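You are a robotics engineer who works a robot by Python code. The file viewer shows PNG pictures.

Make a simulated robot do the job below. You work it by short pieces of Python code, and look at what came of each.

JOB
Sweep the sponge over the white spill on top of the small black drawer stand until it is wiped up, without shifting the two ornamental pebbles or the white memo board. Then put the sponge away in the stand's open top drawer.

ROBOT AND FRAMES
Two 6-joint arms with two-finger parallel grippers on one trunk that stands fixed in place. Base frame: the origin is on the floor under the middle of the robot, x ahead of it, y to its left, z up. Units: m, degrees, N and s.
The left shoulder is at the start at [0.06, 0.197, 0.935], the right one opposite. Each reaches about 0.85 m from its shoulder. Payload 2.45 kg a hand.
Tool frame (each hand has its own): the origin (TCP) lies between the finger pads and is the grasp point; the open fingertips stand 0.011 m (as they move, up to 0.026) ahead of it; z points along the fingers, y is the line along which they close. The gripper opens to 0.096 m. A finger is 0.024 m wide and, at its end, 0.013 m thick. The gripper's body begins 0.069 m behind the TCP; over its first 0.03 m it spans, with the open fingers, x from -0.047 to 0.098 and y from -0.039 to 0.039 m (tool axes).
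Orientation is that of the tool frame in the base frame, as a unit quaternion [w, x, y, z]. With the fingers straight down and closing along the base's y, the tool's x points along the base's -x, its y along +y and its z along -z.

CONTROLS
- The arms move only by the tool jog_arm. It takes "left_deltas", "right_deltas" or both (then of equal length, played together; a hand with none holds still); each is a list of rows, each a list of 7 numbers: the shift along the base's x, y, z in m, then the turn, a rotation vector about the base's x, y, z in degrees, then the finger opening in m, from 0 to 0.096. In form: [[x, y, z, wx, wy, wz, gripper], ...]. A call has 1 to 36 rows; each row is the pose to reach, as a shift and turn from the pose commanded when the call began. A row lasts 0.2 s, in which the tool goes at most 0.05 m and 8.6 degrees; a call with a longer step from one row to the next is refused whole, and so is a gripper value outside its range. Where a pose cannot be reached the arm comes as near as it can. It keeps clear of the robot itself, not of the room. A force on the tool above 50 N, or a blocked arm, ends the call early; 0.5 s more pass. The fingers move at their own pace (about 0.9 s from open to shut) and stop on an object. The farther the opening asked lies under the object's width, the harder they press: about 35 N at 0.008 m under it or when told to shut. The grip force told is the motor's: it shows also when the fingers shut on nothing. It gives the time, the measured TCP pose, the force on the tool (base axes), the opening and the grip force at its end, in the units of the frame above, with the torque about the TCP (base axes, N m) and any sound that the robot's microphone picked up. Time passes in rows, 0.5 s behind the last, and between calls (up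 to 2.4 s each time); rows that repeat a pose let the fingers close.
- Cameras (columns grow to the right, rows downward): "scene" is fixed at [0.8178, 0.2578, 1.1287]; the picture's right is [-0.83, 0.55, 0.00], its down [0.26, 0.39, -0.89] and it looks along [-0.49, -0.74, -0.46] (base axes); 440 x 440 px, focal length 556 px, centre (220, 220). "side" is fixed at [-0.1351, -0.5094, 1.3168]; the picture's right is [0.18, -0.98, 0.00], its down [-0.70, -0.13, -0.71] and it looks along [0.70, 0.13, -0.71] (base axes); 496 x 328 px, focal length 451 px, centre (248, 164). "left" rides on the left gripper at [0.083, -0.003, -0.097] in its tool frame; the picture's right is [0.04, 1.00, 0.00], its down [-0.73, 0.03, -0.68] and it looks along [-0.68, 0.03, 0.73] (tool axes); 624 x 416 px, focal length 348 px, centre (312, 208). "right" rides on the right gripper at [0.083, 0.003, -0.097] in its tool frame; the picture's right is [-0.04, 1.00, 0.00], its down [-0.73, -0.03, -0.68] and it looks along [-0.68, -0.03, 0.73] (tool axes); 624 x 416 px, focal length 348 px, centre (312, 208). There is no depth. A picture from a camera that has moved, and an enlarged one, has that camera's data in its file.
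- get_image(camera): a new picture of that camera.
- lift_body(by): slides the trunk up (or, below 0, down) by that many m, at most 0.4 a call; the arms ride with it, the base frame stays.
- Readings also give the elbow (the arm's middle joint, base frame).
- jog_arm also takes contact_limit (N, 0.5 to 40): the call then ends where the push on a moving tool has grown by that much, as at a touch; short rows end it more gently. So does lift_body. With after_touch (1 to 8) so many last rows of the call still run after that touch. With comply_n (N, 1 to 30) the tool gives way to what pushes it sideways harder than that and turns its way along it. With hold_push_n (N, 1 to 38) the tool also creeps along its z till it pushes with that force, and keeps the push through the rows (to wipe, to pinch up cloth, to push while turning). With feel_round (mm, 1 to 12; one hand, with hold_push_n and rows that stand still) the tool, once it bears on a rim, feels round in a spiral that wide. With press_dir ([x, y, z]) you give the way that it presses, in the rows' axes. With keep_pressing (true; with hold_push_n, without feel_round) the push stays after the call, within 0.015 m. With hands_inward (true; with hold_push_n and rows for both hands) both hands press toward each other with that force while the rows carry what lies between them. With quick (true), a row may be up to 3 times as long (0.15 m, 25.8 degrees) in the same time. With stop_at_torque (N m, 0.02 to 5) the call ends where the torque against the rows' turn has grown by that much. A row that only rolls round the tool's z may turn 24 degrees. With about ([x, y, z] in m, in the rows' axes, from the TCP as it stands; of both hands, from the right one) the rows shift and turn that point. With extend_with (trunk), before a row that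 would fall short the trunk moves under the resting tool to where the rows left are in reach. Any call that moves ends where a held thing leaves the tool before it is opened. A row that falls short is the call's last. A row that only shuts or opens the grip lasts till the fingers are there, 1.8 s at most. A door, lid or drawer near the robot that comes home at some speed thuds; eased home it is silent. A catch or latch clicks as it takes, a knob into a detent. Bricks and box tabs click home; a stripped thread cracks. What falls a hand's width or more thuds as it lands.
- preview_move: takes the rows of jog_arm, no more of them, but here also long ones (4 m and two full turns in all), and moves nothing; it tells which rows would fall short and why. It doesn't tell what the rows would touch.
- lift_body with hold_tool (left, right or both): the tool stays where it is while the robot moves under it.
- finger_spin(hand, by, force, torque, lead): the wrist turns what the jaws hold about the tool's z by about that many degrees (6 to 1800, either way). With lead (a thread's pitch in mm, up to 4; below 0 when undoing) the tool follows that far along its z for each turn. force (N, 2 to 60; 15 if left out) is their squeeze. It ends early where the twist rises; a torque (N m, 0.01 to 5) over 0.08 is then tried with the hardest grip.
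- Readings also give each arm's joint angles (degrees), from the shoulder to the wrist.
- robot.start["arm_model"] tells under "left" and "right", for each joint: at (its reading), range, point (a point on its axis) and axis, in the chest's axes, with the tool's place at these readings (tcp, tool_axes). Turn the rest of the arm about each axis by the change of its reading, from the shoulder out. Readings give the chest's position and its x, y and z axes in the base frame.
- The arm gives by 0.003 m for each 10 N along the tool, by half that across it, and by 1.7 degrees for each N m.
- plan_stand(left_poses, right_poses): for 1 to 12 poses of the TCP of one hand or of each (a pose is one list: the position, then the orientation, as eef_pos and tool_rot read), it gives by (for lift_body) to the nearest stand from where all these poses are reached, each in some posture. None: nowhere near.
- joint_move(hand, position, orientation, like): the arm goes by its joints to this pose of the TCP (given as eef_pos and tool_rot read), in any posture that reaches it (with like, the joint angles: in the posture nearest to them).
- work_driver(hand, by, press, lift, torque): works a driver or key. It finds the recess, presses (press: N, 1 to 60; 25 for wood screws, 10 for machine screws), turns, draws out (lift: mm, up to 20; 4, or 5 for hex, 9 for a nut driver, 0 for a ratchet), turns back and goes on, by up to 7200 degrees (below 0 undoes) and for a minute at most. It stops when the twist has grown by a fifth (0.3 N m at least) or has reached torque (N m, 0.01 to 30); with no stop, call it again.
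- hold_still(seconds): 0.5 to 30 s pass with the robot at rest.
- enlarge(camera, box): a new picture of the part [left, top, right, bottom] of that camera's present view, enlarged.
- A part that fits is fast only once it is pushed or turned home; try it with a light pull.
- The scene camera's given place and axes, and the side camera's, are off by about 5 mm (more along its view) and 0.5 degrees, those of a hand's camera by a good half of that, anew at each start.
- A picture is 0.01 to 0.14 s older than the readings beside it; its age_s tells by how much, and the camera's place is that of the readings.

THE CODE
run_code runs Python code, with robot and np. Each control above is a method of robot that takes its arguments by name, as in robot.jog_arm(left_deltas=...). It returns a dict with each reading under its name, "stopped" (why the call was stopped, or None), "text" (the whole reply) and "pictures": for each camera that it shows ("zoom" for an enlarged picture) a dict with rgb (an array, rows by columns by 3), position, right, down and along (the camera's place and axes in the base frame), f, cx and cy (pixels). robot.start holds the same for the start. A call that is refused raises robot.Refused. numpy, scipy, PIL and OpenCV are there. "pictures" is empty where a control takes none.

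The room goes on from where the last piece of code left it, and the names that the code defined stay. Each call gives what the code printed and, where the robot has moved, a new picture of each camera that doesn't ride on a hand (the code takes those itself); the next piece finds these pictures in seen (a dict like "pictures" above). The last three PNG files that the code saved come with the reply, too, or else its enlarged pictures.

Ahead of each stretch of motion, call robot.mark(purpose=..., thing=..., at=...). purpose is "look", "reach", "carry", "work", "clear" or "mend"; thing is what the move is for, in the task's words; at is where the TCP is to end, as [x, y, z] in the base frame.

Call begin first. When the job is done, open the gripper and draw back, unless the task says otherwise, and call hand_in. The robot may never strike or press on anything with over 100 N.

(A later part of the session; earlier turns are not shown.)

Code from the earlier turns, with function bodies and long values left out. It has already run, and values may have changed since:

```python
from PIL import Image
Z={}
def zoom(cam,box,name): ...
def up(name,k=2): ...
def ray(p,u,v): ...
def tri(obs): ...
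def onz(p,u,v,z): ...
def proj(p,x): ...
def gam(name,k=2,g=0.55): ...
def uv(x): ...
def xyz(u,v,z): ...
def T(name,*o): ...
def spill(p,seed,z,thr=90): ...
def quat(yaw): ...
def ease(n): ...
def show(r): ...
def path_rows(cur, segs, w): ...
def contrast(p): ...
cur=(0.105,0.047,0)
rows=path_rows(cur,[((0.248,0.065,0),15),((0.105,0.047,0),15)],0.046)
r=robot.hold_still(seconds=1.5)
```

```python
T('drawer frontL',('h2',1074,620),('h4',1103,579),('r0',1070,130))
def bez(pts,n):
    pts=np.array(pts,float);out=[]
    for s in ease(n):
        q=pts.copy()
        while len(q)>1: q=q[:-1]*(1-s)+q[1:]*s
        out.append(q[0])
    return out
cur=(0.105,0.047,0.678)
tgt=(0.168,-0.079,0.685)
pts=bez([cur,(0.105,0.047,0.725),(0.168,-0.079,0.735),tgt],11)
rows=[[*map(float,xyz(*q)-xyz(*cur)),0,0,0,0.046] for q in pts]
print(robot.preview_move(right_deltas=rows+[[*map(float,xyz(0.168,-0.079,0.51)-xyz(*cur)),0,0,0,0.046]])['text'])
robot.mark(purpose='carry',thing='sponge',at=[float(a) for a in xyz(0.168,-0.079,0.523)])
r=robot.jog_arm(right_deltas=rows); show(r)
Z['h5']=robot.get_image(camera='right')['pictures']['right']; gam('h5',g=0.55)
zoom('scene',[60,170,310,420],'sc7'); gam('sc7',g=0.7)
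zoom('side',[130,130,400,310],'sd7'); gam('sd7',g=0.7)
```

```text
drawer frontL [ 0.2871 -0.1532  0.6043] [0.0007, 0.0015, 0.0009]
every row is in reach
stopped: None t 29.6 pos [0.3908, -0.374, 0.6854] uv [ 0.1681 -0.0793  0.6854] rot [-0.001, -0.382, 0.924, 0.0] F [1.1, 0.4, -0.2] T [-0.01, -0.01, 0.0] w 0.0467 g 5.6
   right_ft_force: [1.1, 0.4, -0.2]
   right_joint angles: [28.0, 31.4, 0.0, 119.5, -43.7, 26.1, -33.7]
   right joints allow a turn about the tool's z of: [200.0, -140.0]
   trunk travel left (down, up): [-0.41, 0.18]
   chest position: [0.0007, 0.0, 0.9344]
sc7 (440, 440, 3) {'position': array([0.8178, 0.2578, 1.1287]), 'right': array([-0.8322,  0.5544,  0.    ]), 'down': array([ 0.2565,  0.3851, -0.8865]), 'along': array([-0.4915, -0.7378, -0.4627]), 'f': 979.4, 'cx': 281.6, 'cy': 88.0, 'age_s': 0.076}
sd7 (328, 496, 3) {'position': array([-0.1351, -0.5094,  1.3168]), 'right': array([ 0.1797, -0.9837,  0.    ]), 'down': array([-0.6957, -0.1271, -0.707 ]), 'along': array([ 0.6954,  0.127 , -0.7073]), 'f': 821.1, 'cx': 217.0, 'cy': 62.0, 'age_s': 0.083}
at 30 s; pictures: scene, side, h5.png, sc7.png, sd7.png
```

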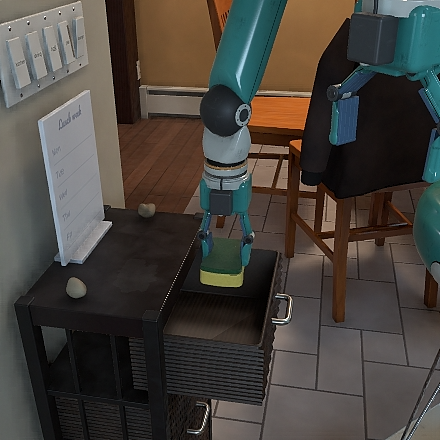

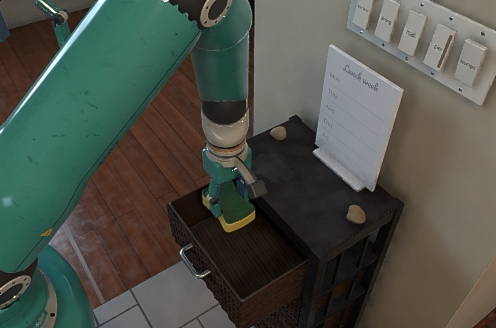

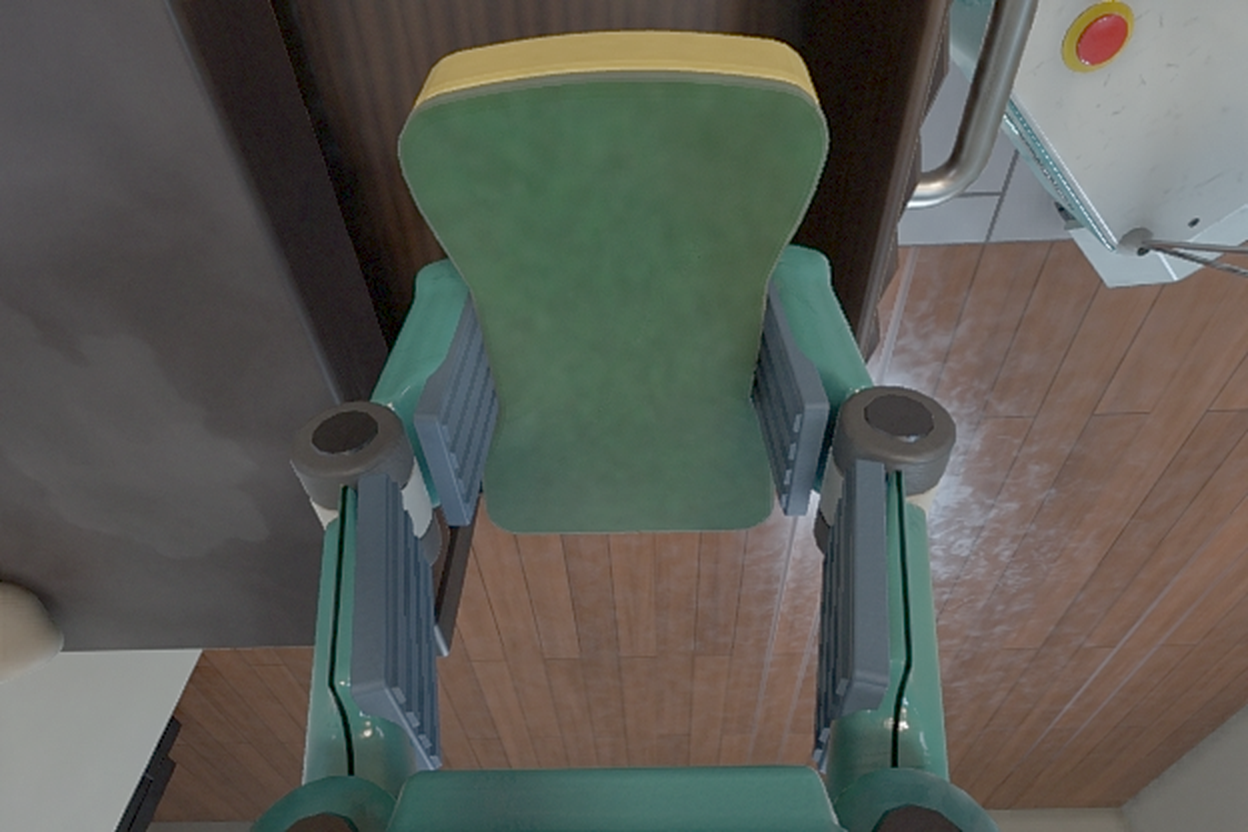

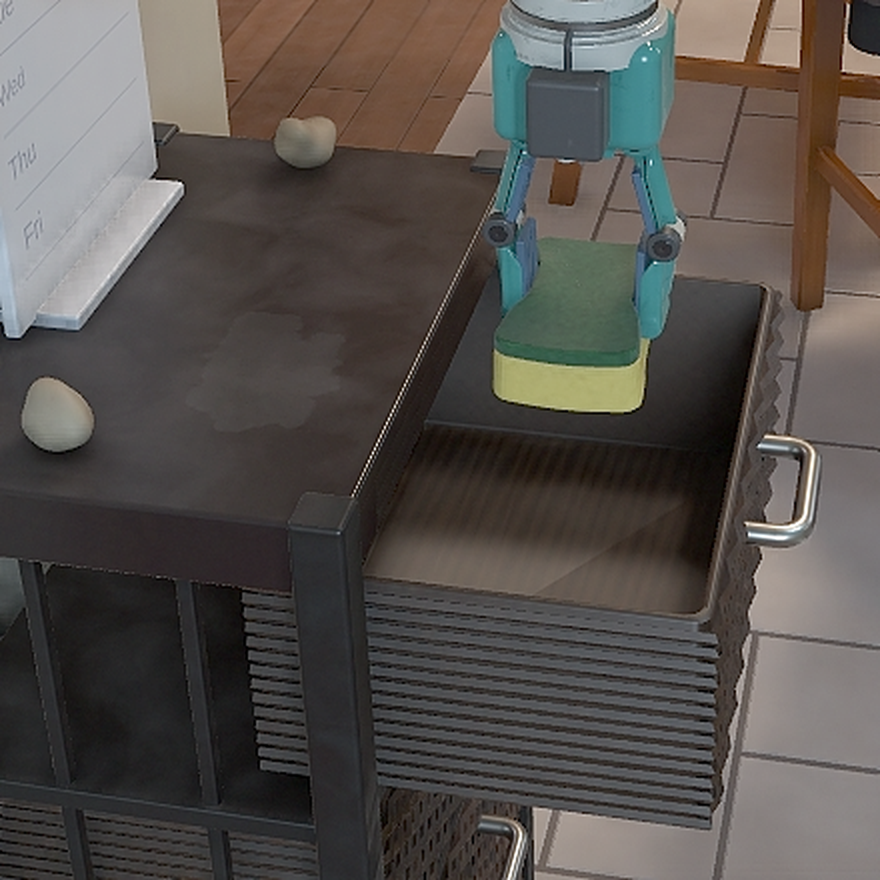

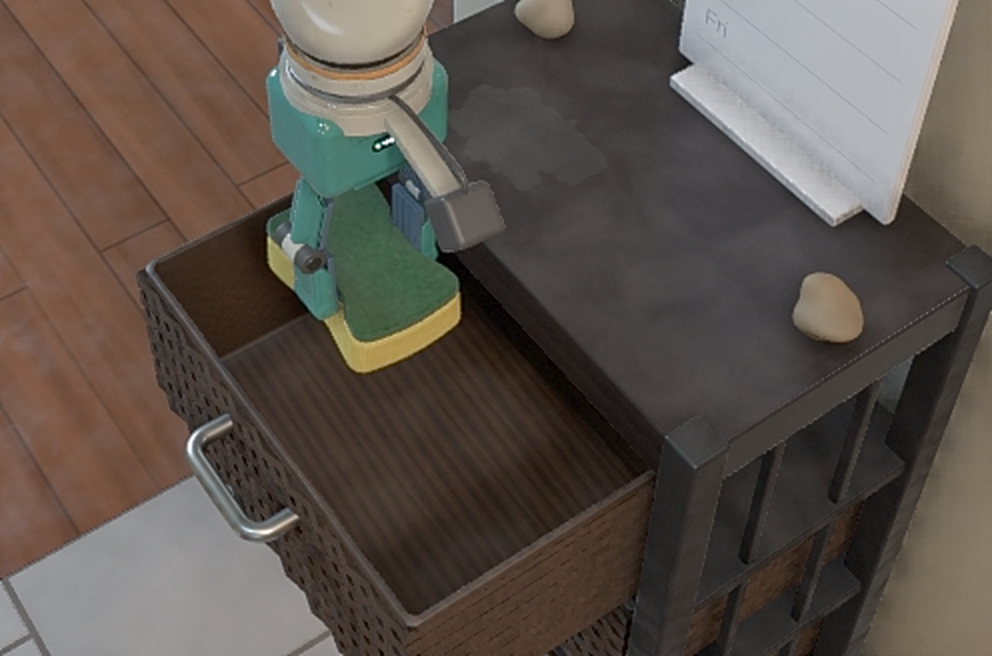

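```python
e1=[uv(onz(Z['h5'],a/2,b/2,0.648))[:2] for a,b in [(172,5),(342,400)]]
e2=[uv(onz(Z['h5'],a/2,b/2,0.604))[:2] for a,b in [(924,20),(860,320)]]
print('top edge',e1,'drawer inner front',e2)
print('floor',[ (z,uv(onz(Z['h1'],840/2,376/2,z))[0].round(4)) for z in (0.48,0.49,0.5)], 'rim',uv(onz(Z['h1'],850/2,510/2,0.604)))
vmid=(np.mean(e1,0)[1]+np.mean(e2,0)[1])/2; print(vmid)
assert abs(vmid+0.079)<0.005
cur=(0.168,-0.079,0.685); tgt=(0.168,-0.076,0.537)
rows=[[*map(float,(xyz(*tgt)-xyz(*cur))*s),0,0,0,0.046] for s in ease(10)]
robot.mark(purpose='carry',thing='sponge',at=[float(a) for a in xyz(0.168,-0.076,0.523)])
r=robot.jog_arm(right_deltas=rows); show(r)
if r['stopped'] is None and np.linalg.norm(r['right_ft_force'])<2.5:
    r=robot.jog_arm(right_deltas=[[0,0,-0.003*i,0,0,0,0.046] for i in range(1,9)],contact_limit=2); show(r)
Z['h6']=robot.get_image(camera='right')['pictures']['right']; gam('h6',g=0.55)
zoom('scene',[60,170,310,420],'sc7'); gam('sc7',g=0.7)
zoom('side',[130,130,400,310],'sd7'); gam('sd7',g=0.7)
```

```text
top edge [array([ 0.1106, -0.0043]), array([ 0.2002, -0.0049])] drawer inner front [array([ 0.1291, -0.1494]), array([ 0.2122, -0.1503])]
floor [(0.48, np.float64(0.2964)), (0.49, np.float64(0.288)), (0.5, np.float64(0.2797))] rim [ 0.2865 -0.0631  0.604 ]
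-0.07723050533051853
stopped: None t 31.9 pos [0.3917, -0.3749, 0.5373] uv [ 0.1681 -0.0781  0.5373] rot [-0.001, -0.382, 0.924, 0.0] F [0.2, -0.9, 0.5] T [0.0, 0.01, -0.01] w 0.0467 g 5.5
   right_ft_force: [0.2, -0.9, 0.5]
   right_joint angles: [34.2, 55.0, 0.0, 110.1, -78.9, 16.9, -2.4]
   right joints allow a turn about the tool's z of: [170.0, -170.0]
   trunk travel left (down, up): [-0.41, 0.18]
   chest position: [0.0008, 0.0, 0.9344]
stopped: stopped in row 6 (right hand): the force on the tool changed by as much as was asked; the commanded pose now lies on the row's line, as far along as the tool got t 33.5 pos [0.3917, -0.3756, 0.5268] uv [ 0.1677 -0.0776  0.5268] rot [-0.001, -0.382, 0.924, -0.001] F [0.1, 0.5, 1.5] T [-0.02, 0.01, 0.03] w 0.0467 g 6.2
   right_ft_force: [0.1, 0.5, 1.5]
   right_joint angles: [34.8, 56.7, 0.0, 108.8, -80.7, 16.7, -1.1]
   right joints allow a turn about the tool's z of: [170.0, -170.0]
   trunk travel left (down, up): [-0.41, 0.18]
   chest position: [0.0007, 0.0001, 0.9343]
   stopped in row 6 (right hand): the force on the tool changed by as much as was asked; the commanded pose now lies on the row's line, as far along as the tool got
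sc7 (440, 440, 3) {'position': array([0.8178, 0.2578, 1.1287]), 'right': array([-0.8322,  0.5544,  0.    ]), 'down': array([ 0.2565,  0.3851, -0.8865]), 'along': array([-0.4915, -0.7378, -0.4627]), 'f': 979.4, 'cx': 281.6, 'cy': 88.0, 'age_s': 0.098}
sd7 (328, 496, 3) {'position': array([-0.1351, -0.5094,  1.3168]), 'right': array([ 0.1797, -0.9837,  0.    ]), 'down': array([-0.6957, -0.1271, -0.707 ]), 'along': array([ 0.6954,  0.127 , -0.7073]), 'f': 821.1, 'cx': 217.0, 'cy': 62.0, 'age_s': 0.105}
at 34 s; pictures: scene, side, h6.png, sc7.png, sd7.png
```

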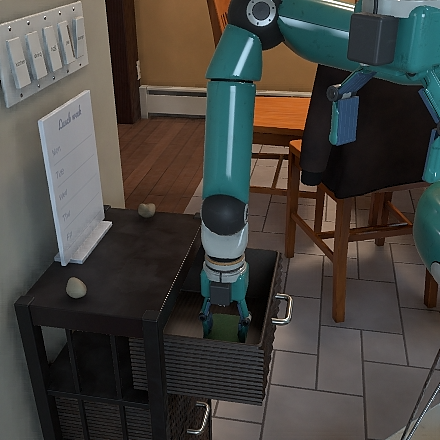

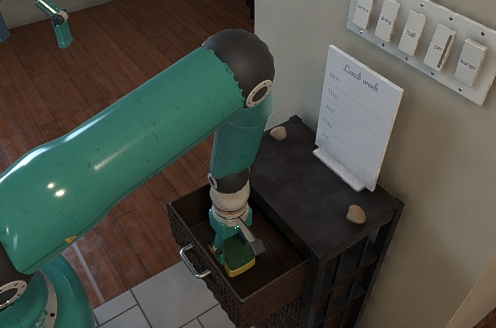

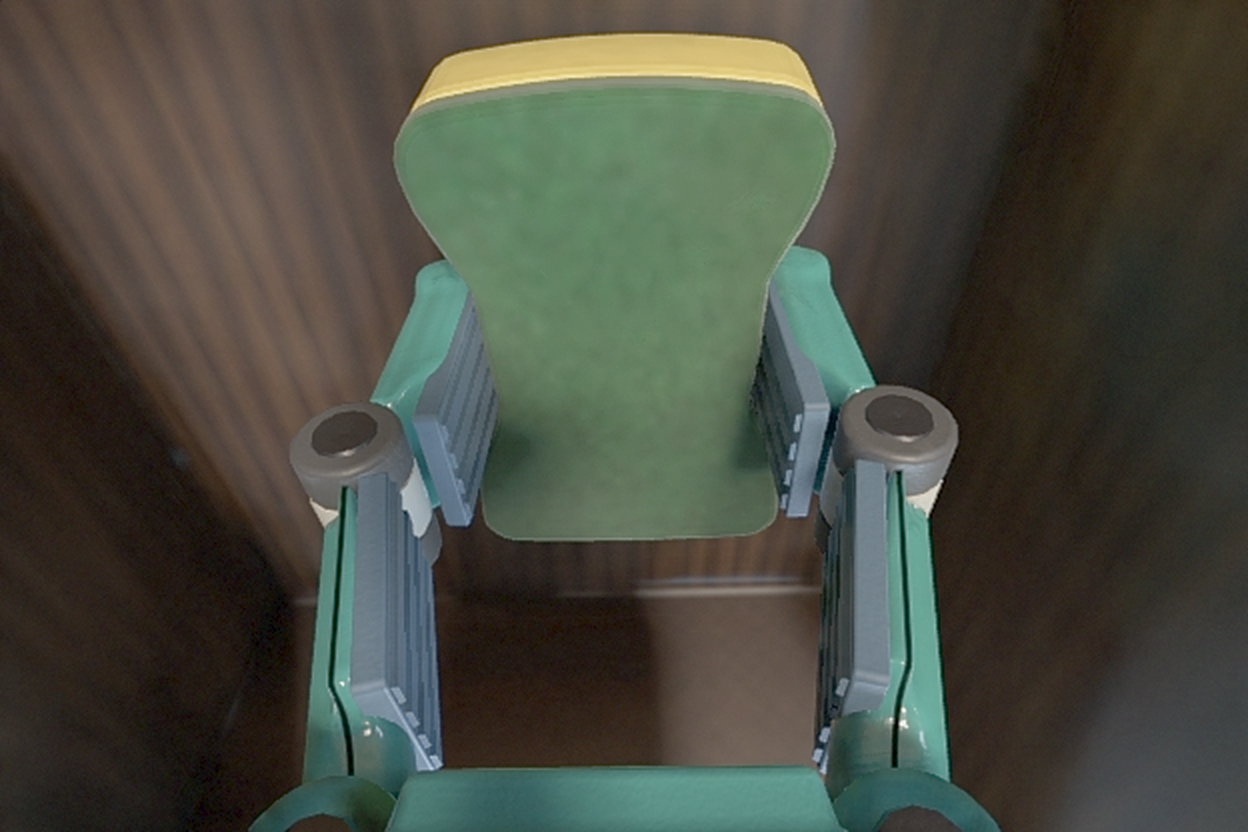

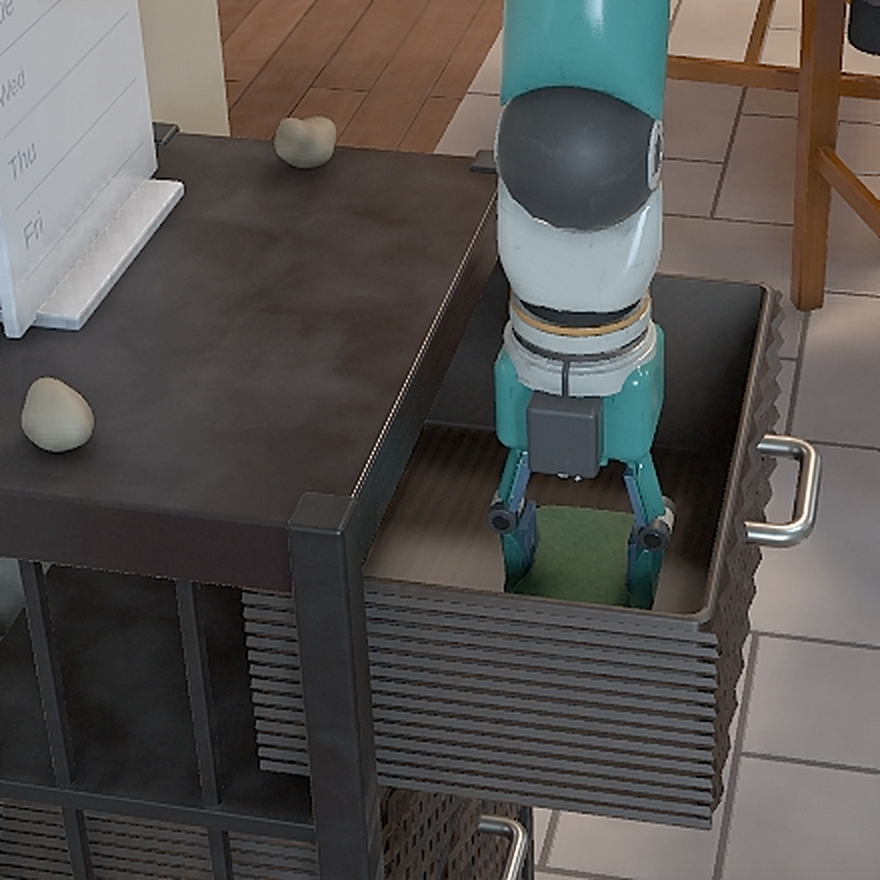

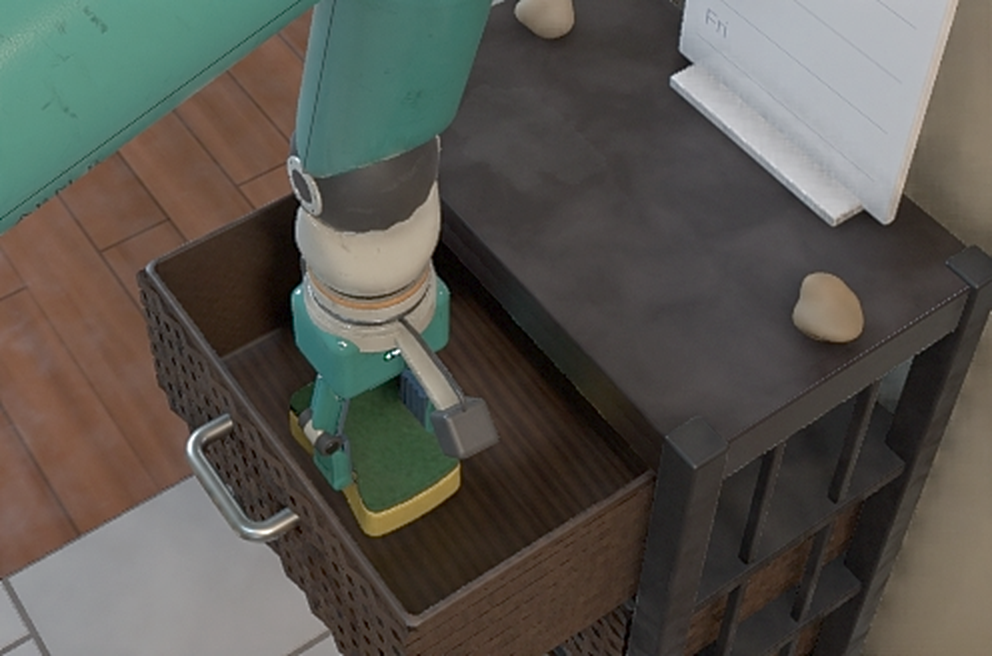

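```python
p0=np.array(r['right_eef_pos'])
robot.mark(purpose='clear',thing='sponge',at=[float(p0[0]),float(p0[1]),float(p0[2]+0.26)])
rows=[[0,0,0,0,0,0,0.075]]+[[0,0,float(0.26*s),0,0,0,0.075 if 0.26*s<0.22 else 0.096] for s in ease(13)]
r=robot.jog_arm(right_deltas=rows); show(r)
Z['h7']=robot.get_image(camera='right')['pictures']['right']; gam('h7',g=0.6)
zoom('scene',[0,170,220,390],'sc8')
zoom('side',[210,100,410,300],'sd8')
Image.fromarray(np.hstack([Z['sc1']['rgb'],Z['sc8']['rgb'],np.clip(3*abs(Z['sc1']['rgb'].astype(int)-Z['sc8']['rgb']),0,255).astype(np.uint8)])).save('cmp1.png')
Image.fromarray(np.hstack([Z['sd1']['rgb'],Z['sd8']['rgb'],np.clip(3*abs(Z['sd1']['rgb'].astype(int)-Z['sd8']['rgb']),0,255).astype(np.uint8)])).save('cmp2.png')
```

```text
stopped: None t 37.1 pos [0.3938, -0.3756, 0.7859] uv [ 0.1691 -0.0761  0.7859] rot [0.0, -0.381, 0.925, -0.002] F [0.1, 0.2, 0.1] T [0.02, -0.01, 0.0] w 0.0959 g 0.1
   right_ft_force: [0.1, 0.2, 0.1]
   right_joint angles: [23.0, 17.7, 0.0, 117.6, -29.5, 40.3, -46.0]
   right joints allow a turn about the tool's z of: [220.0, -120.0]
   trunk travel left (down, up): [-0.41, 0.18]
   chest position: [0.0007, 0.0001, 0.9344]
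sc8 (440, 440, 3) {'position': array([0.8178, 0.2578, 1.1287]), 'right': array([-0.8322,  0.5544,  0.    ]), 'down': array([ 0.2565,  0.3851, -0.8865]), 'along': array([-0.4915, -0.7378, -0.4627]), 'f': 1113.0, 'cx': 440.0, 'cy': 100.0, 'age_s': 0.062}
sd8 (328, 496, 3) {'position': array([-0.1351, -0.5094,  1.3168]), 'right': array([ 0.1797, -0.9837,  0.    ]), 'down': array([-0.6957, -0.1271, -0.707 ]), 'along': array([ 0.6954,  0.127 , -0.7073]), 'f': 739.0, 'cx': 146.3, 'cy': 105.0, 'age_s': 0.069}
at 37 s; pictures: scene, side, sd8.png, cmp1.png, cmp2.png
```

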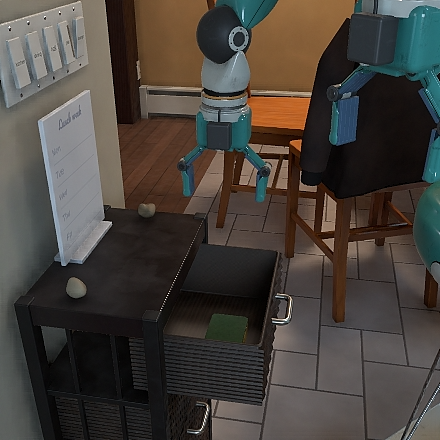

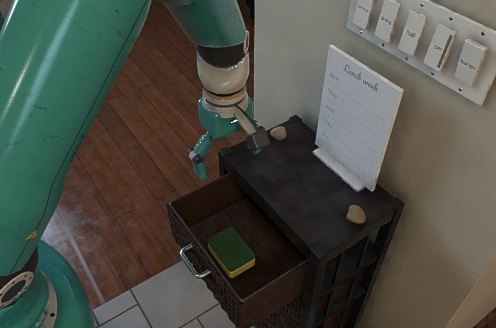

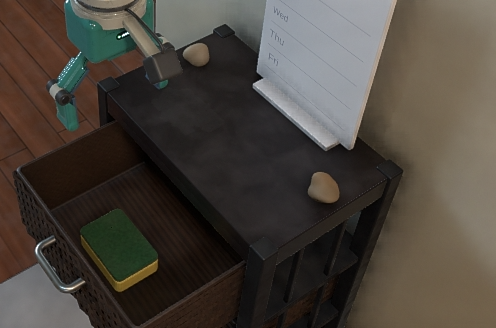

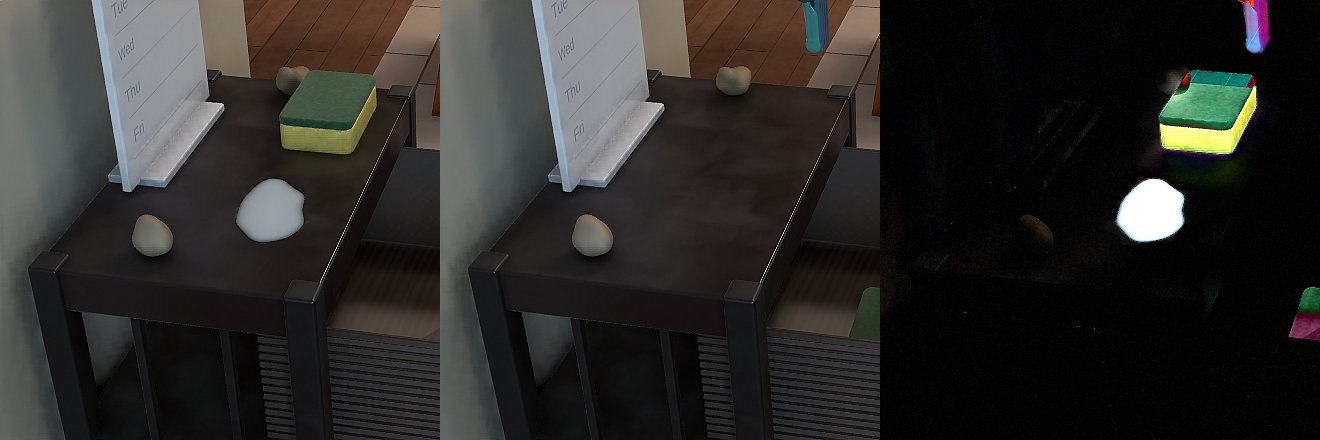

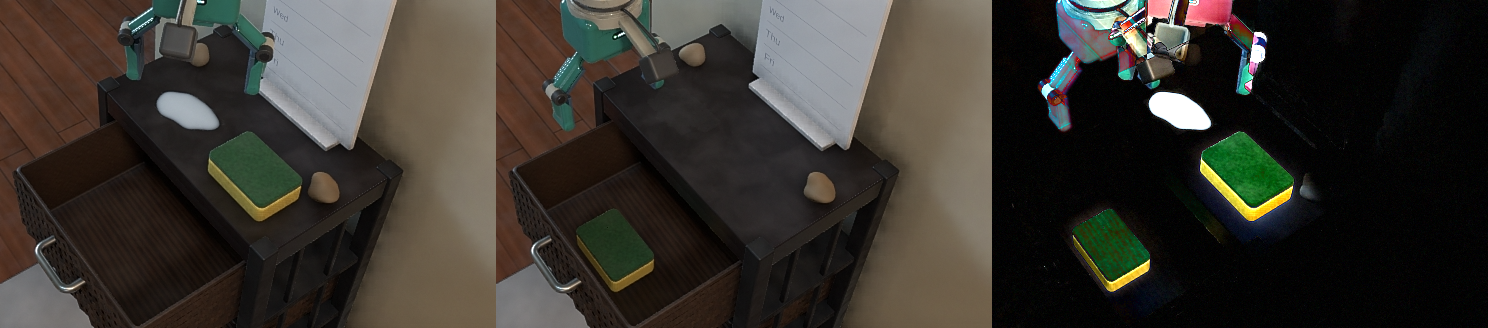

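Request:
hand_in()

```text
Handed in.
```

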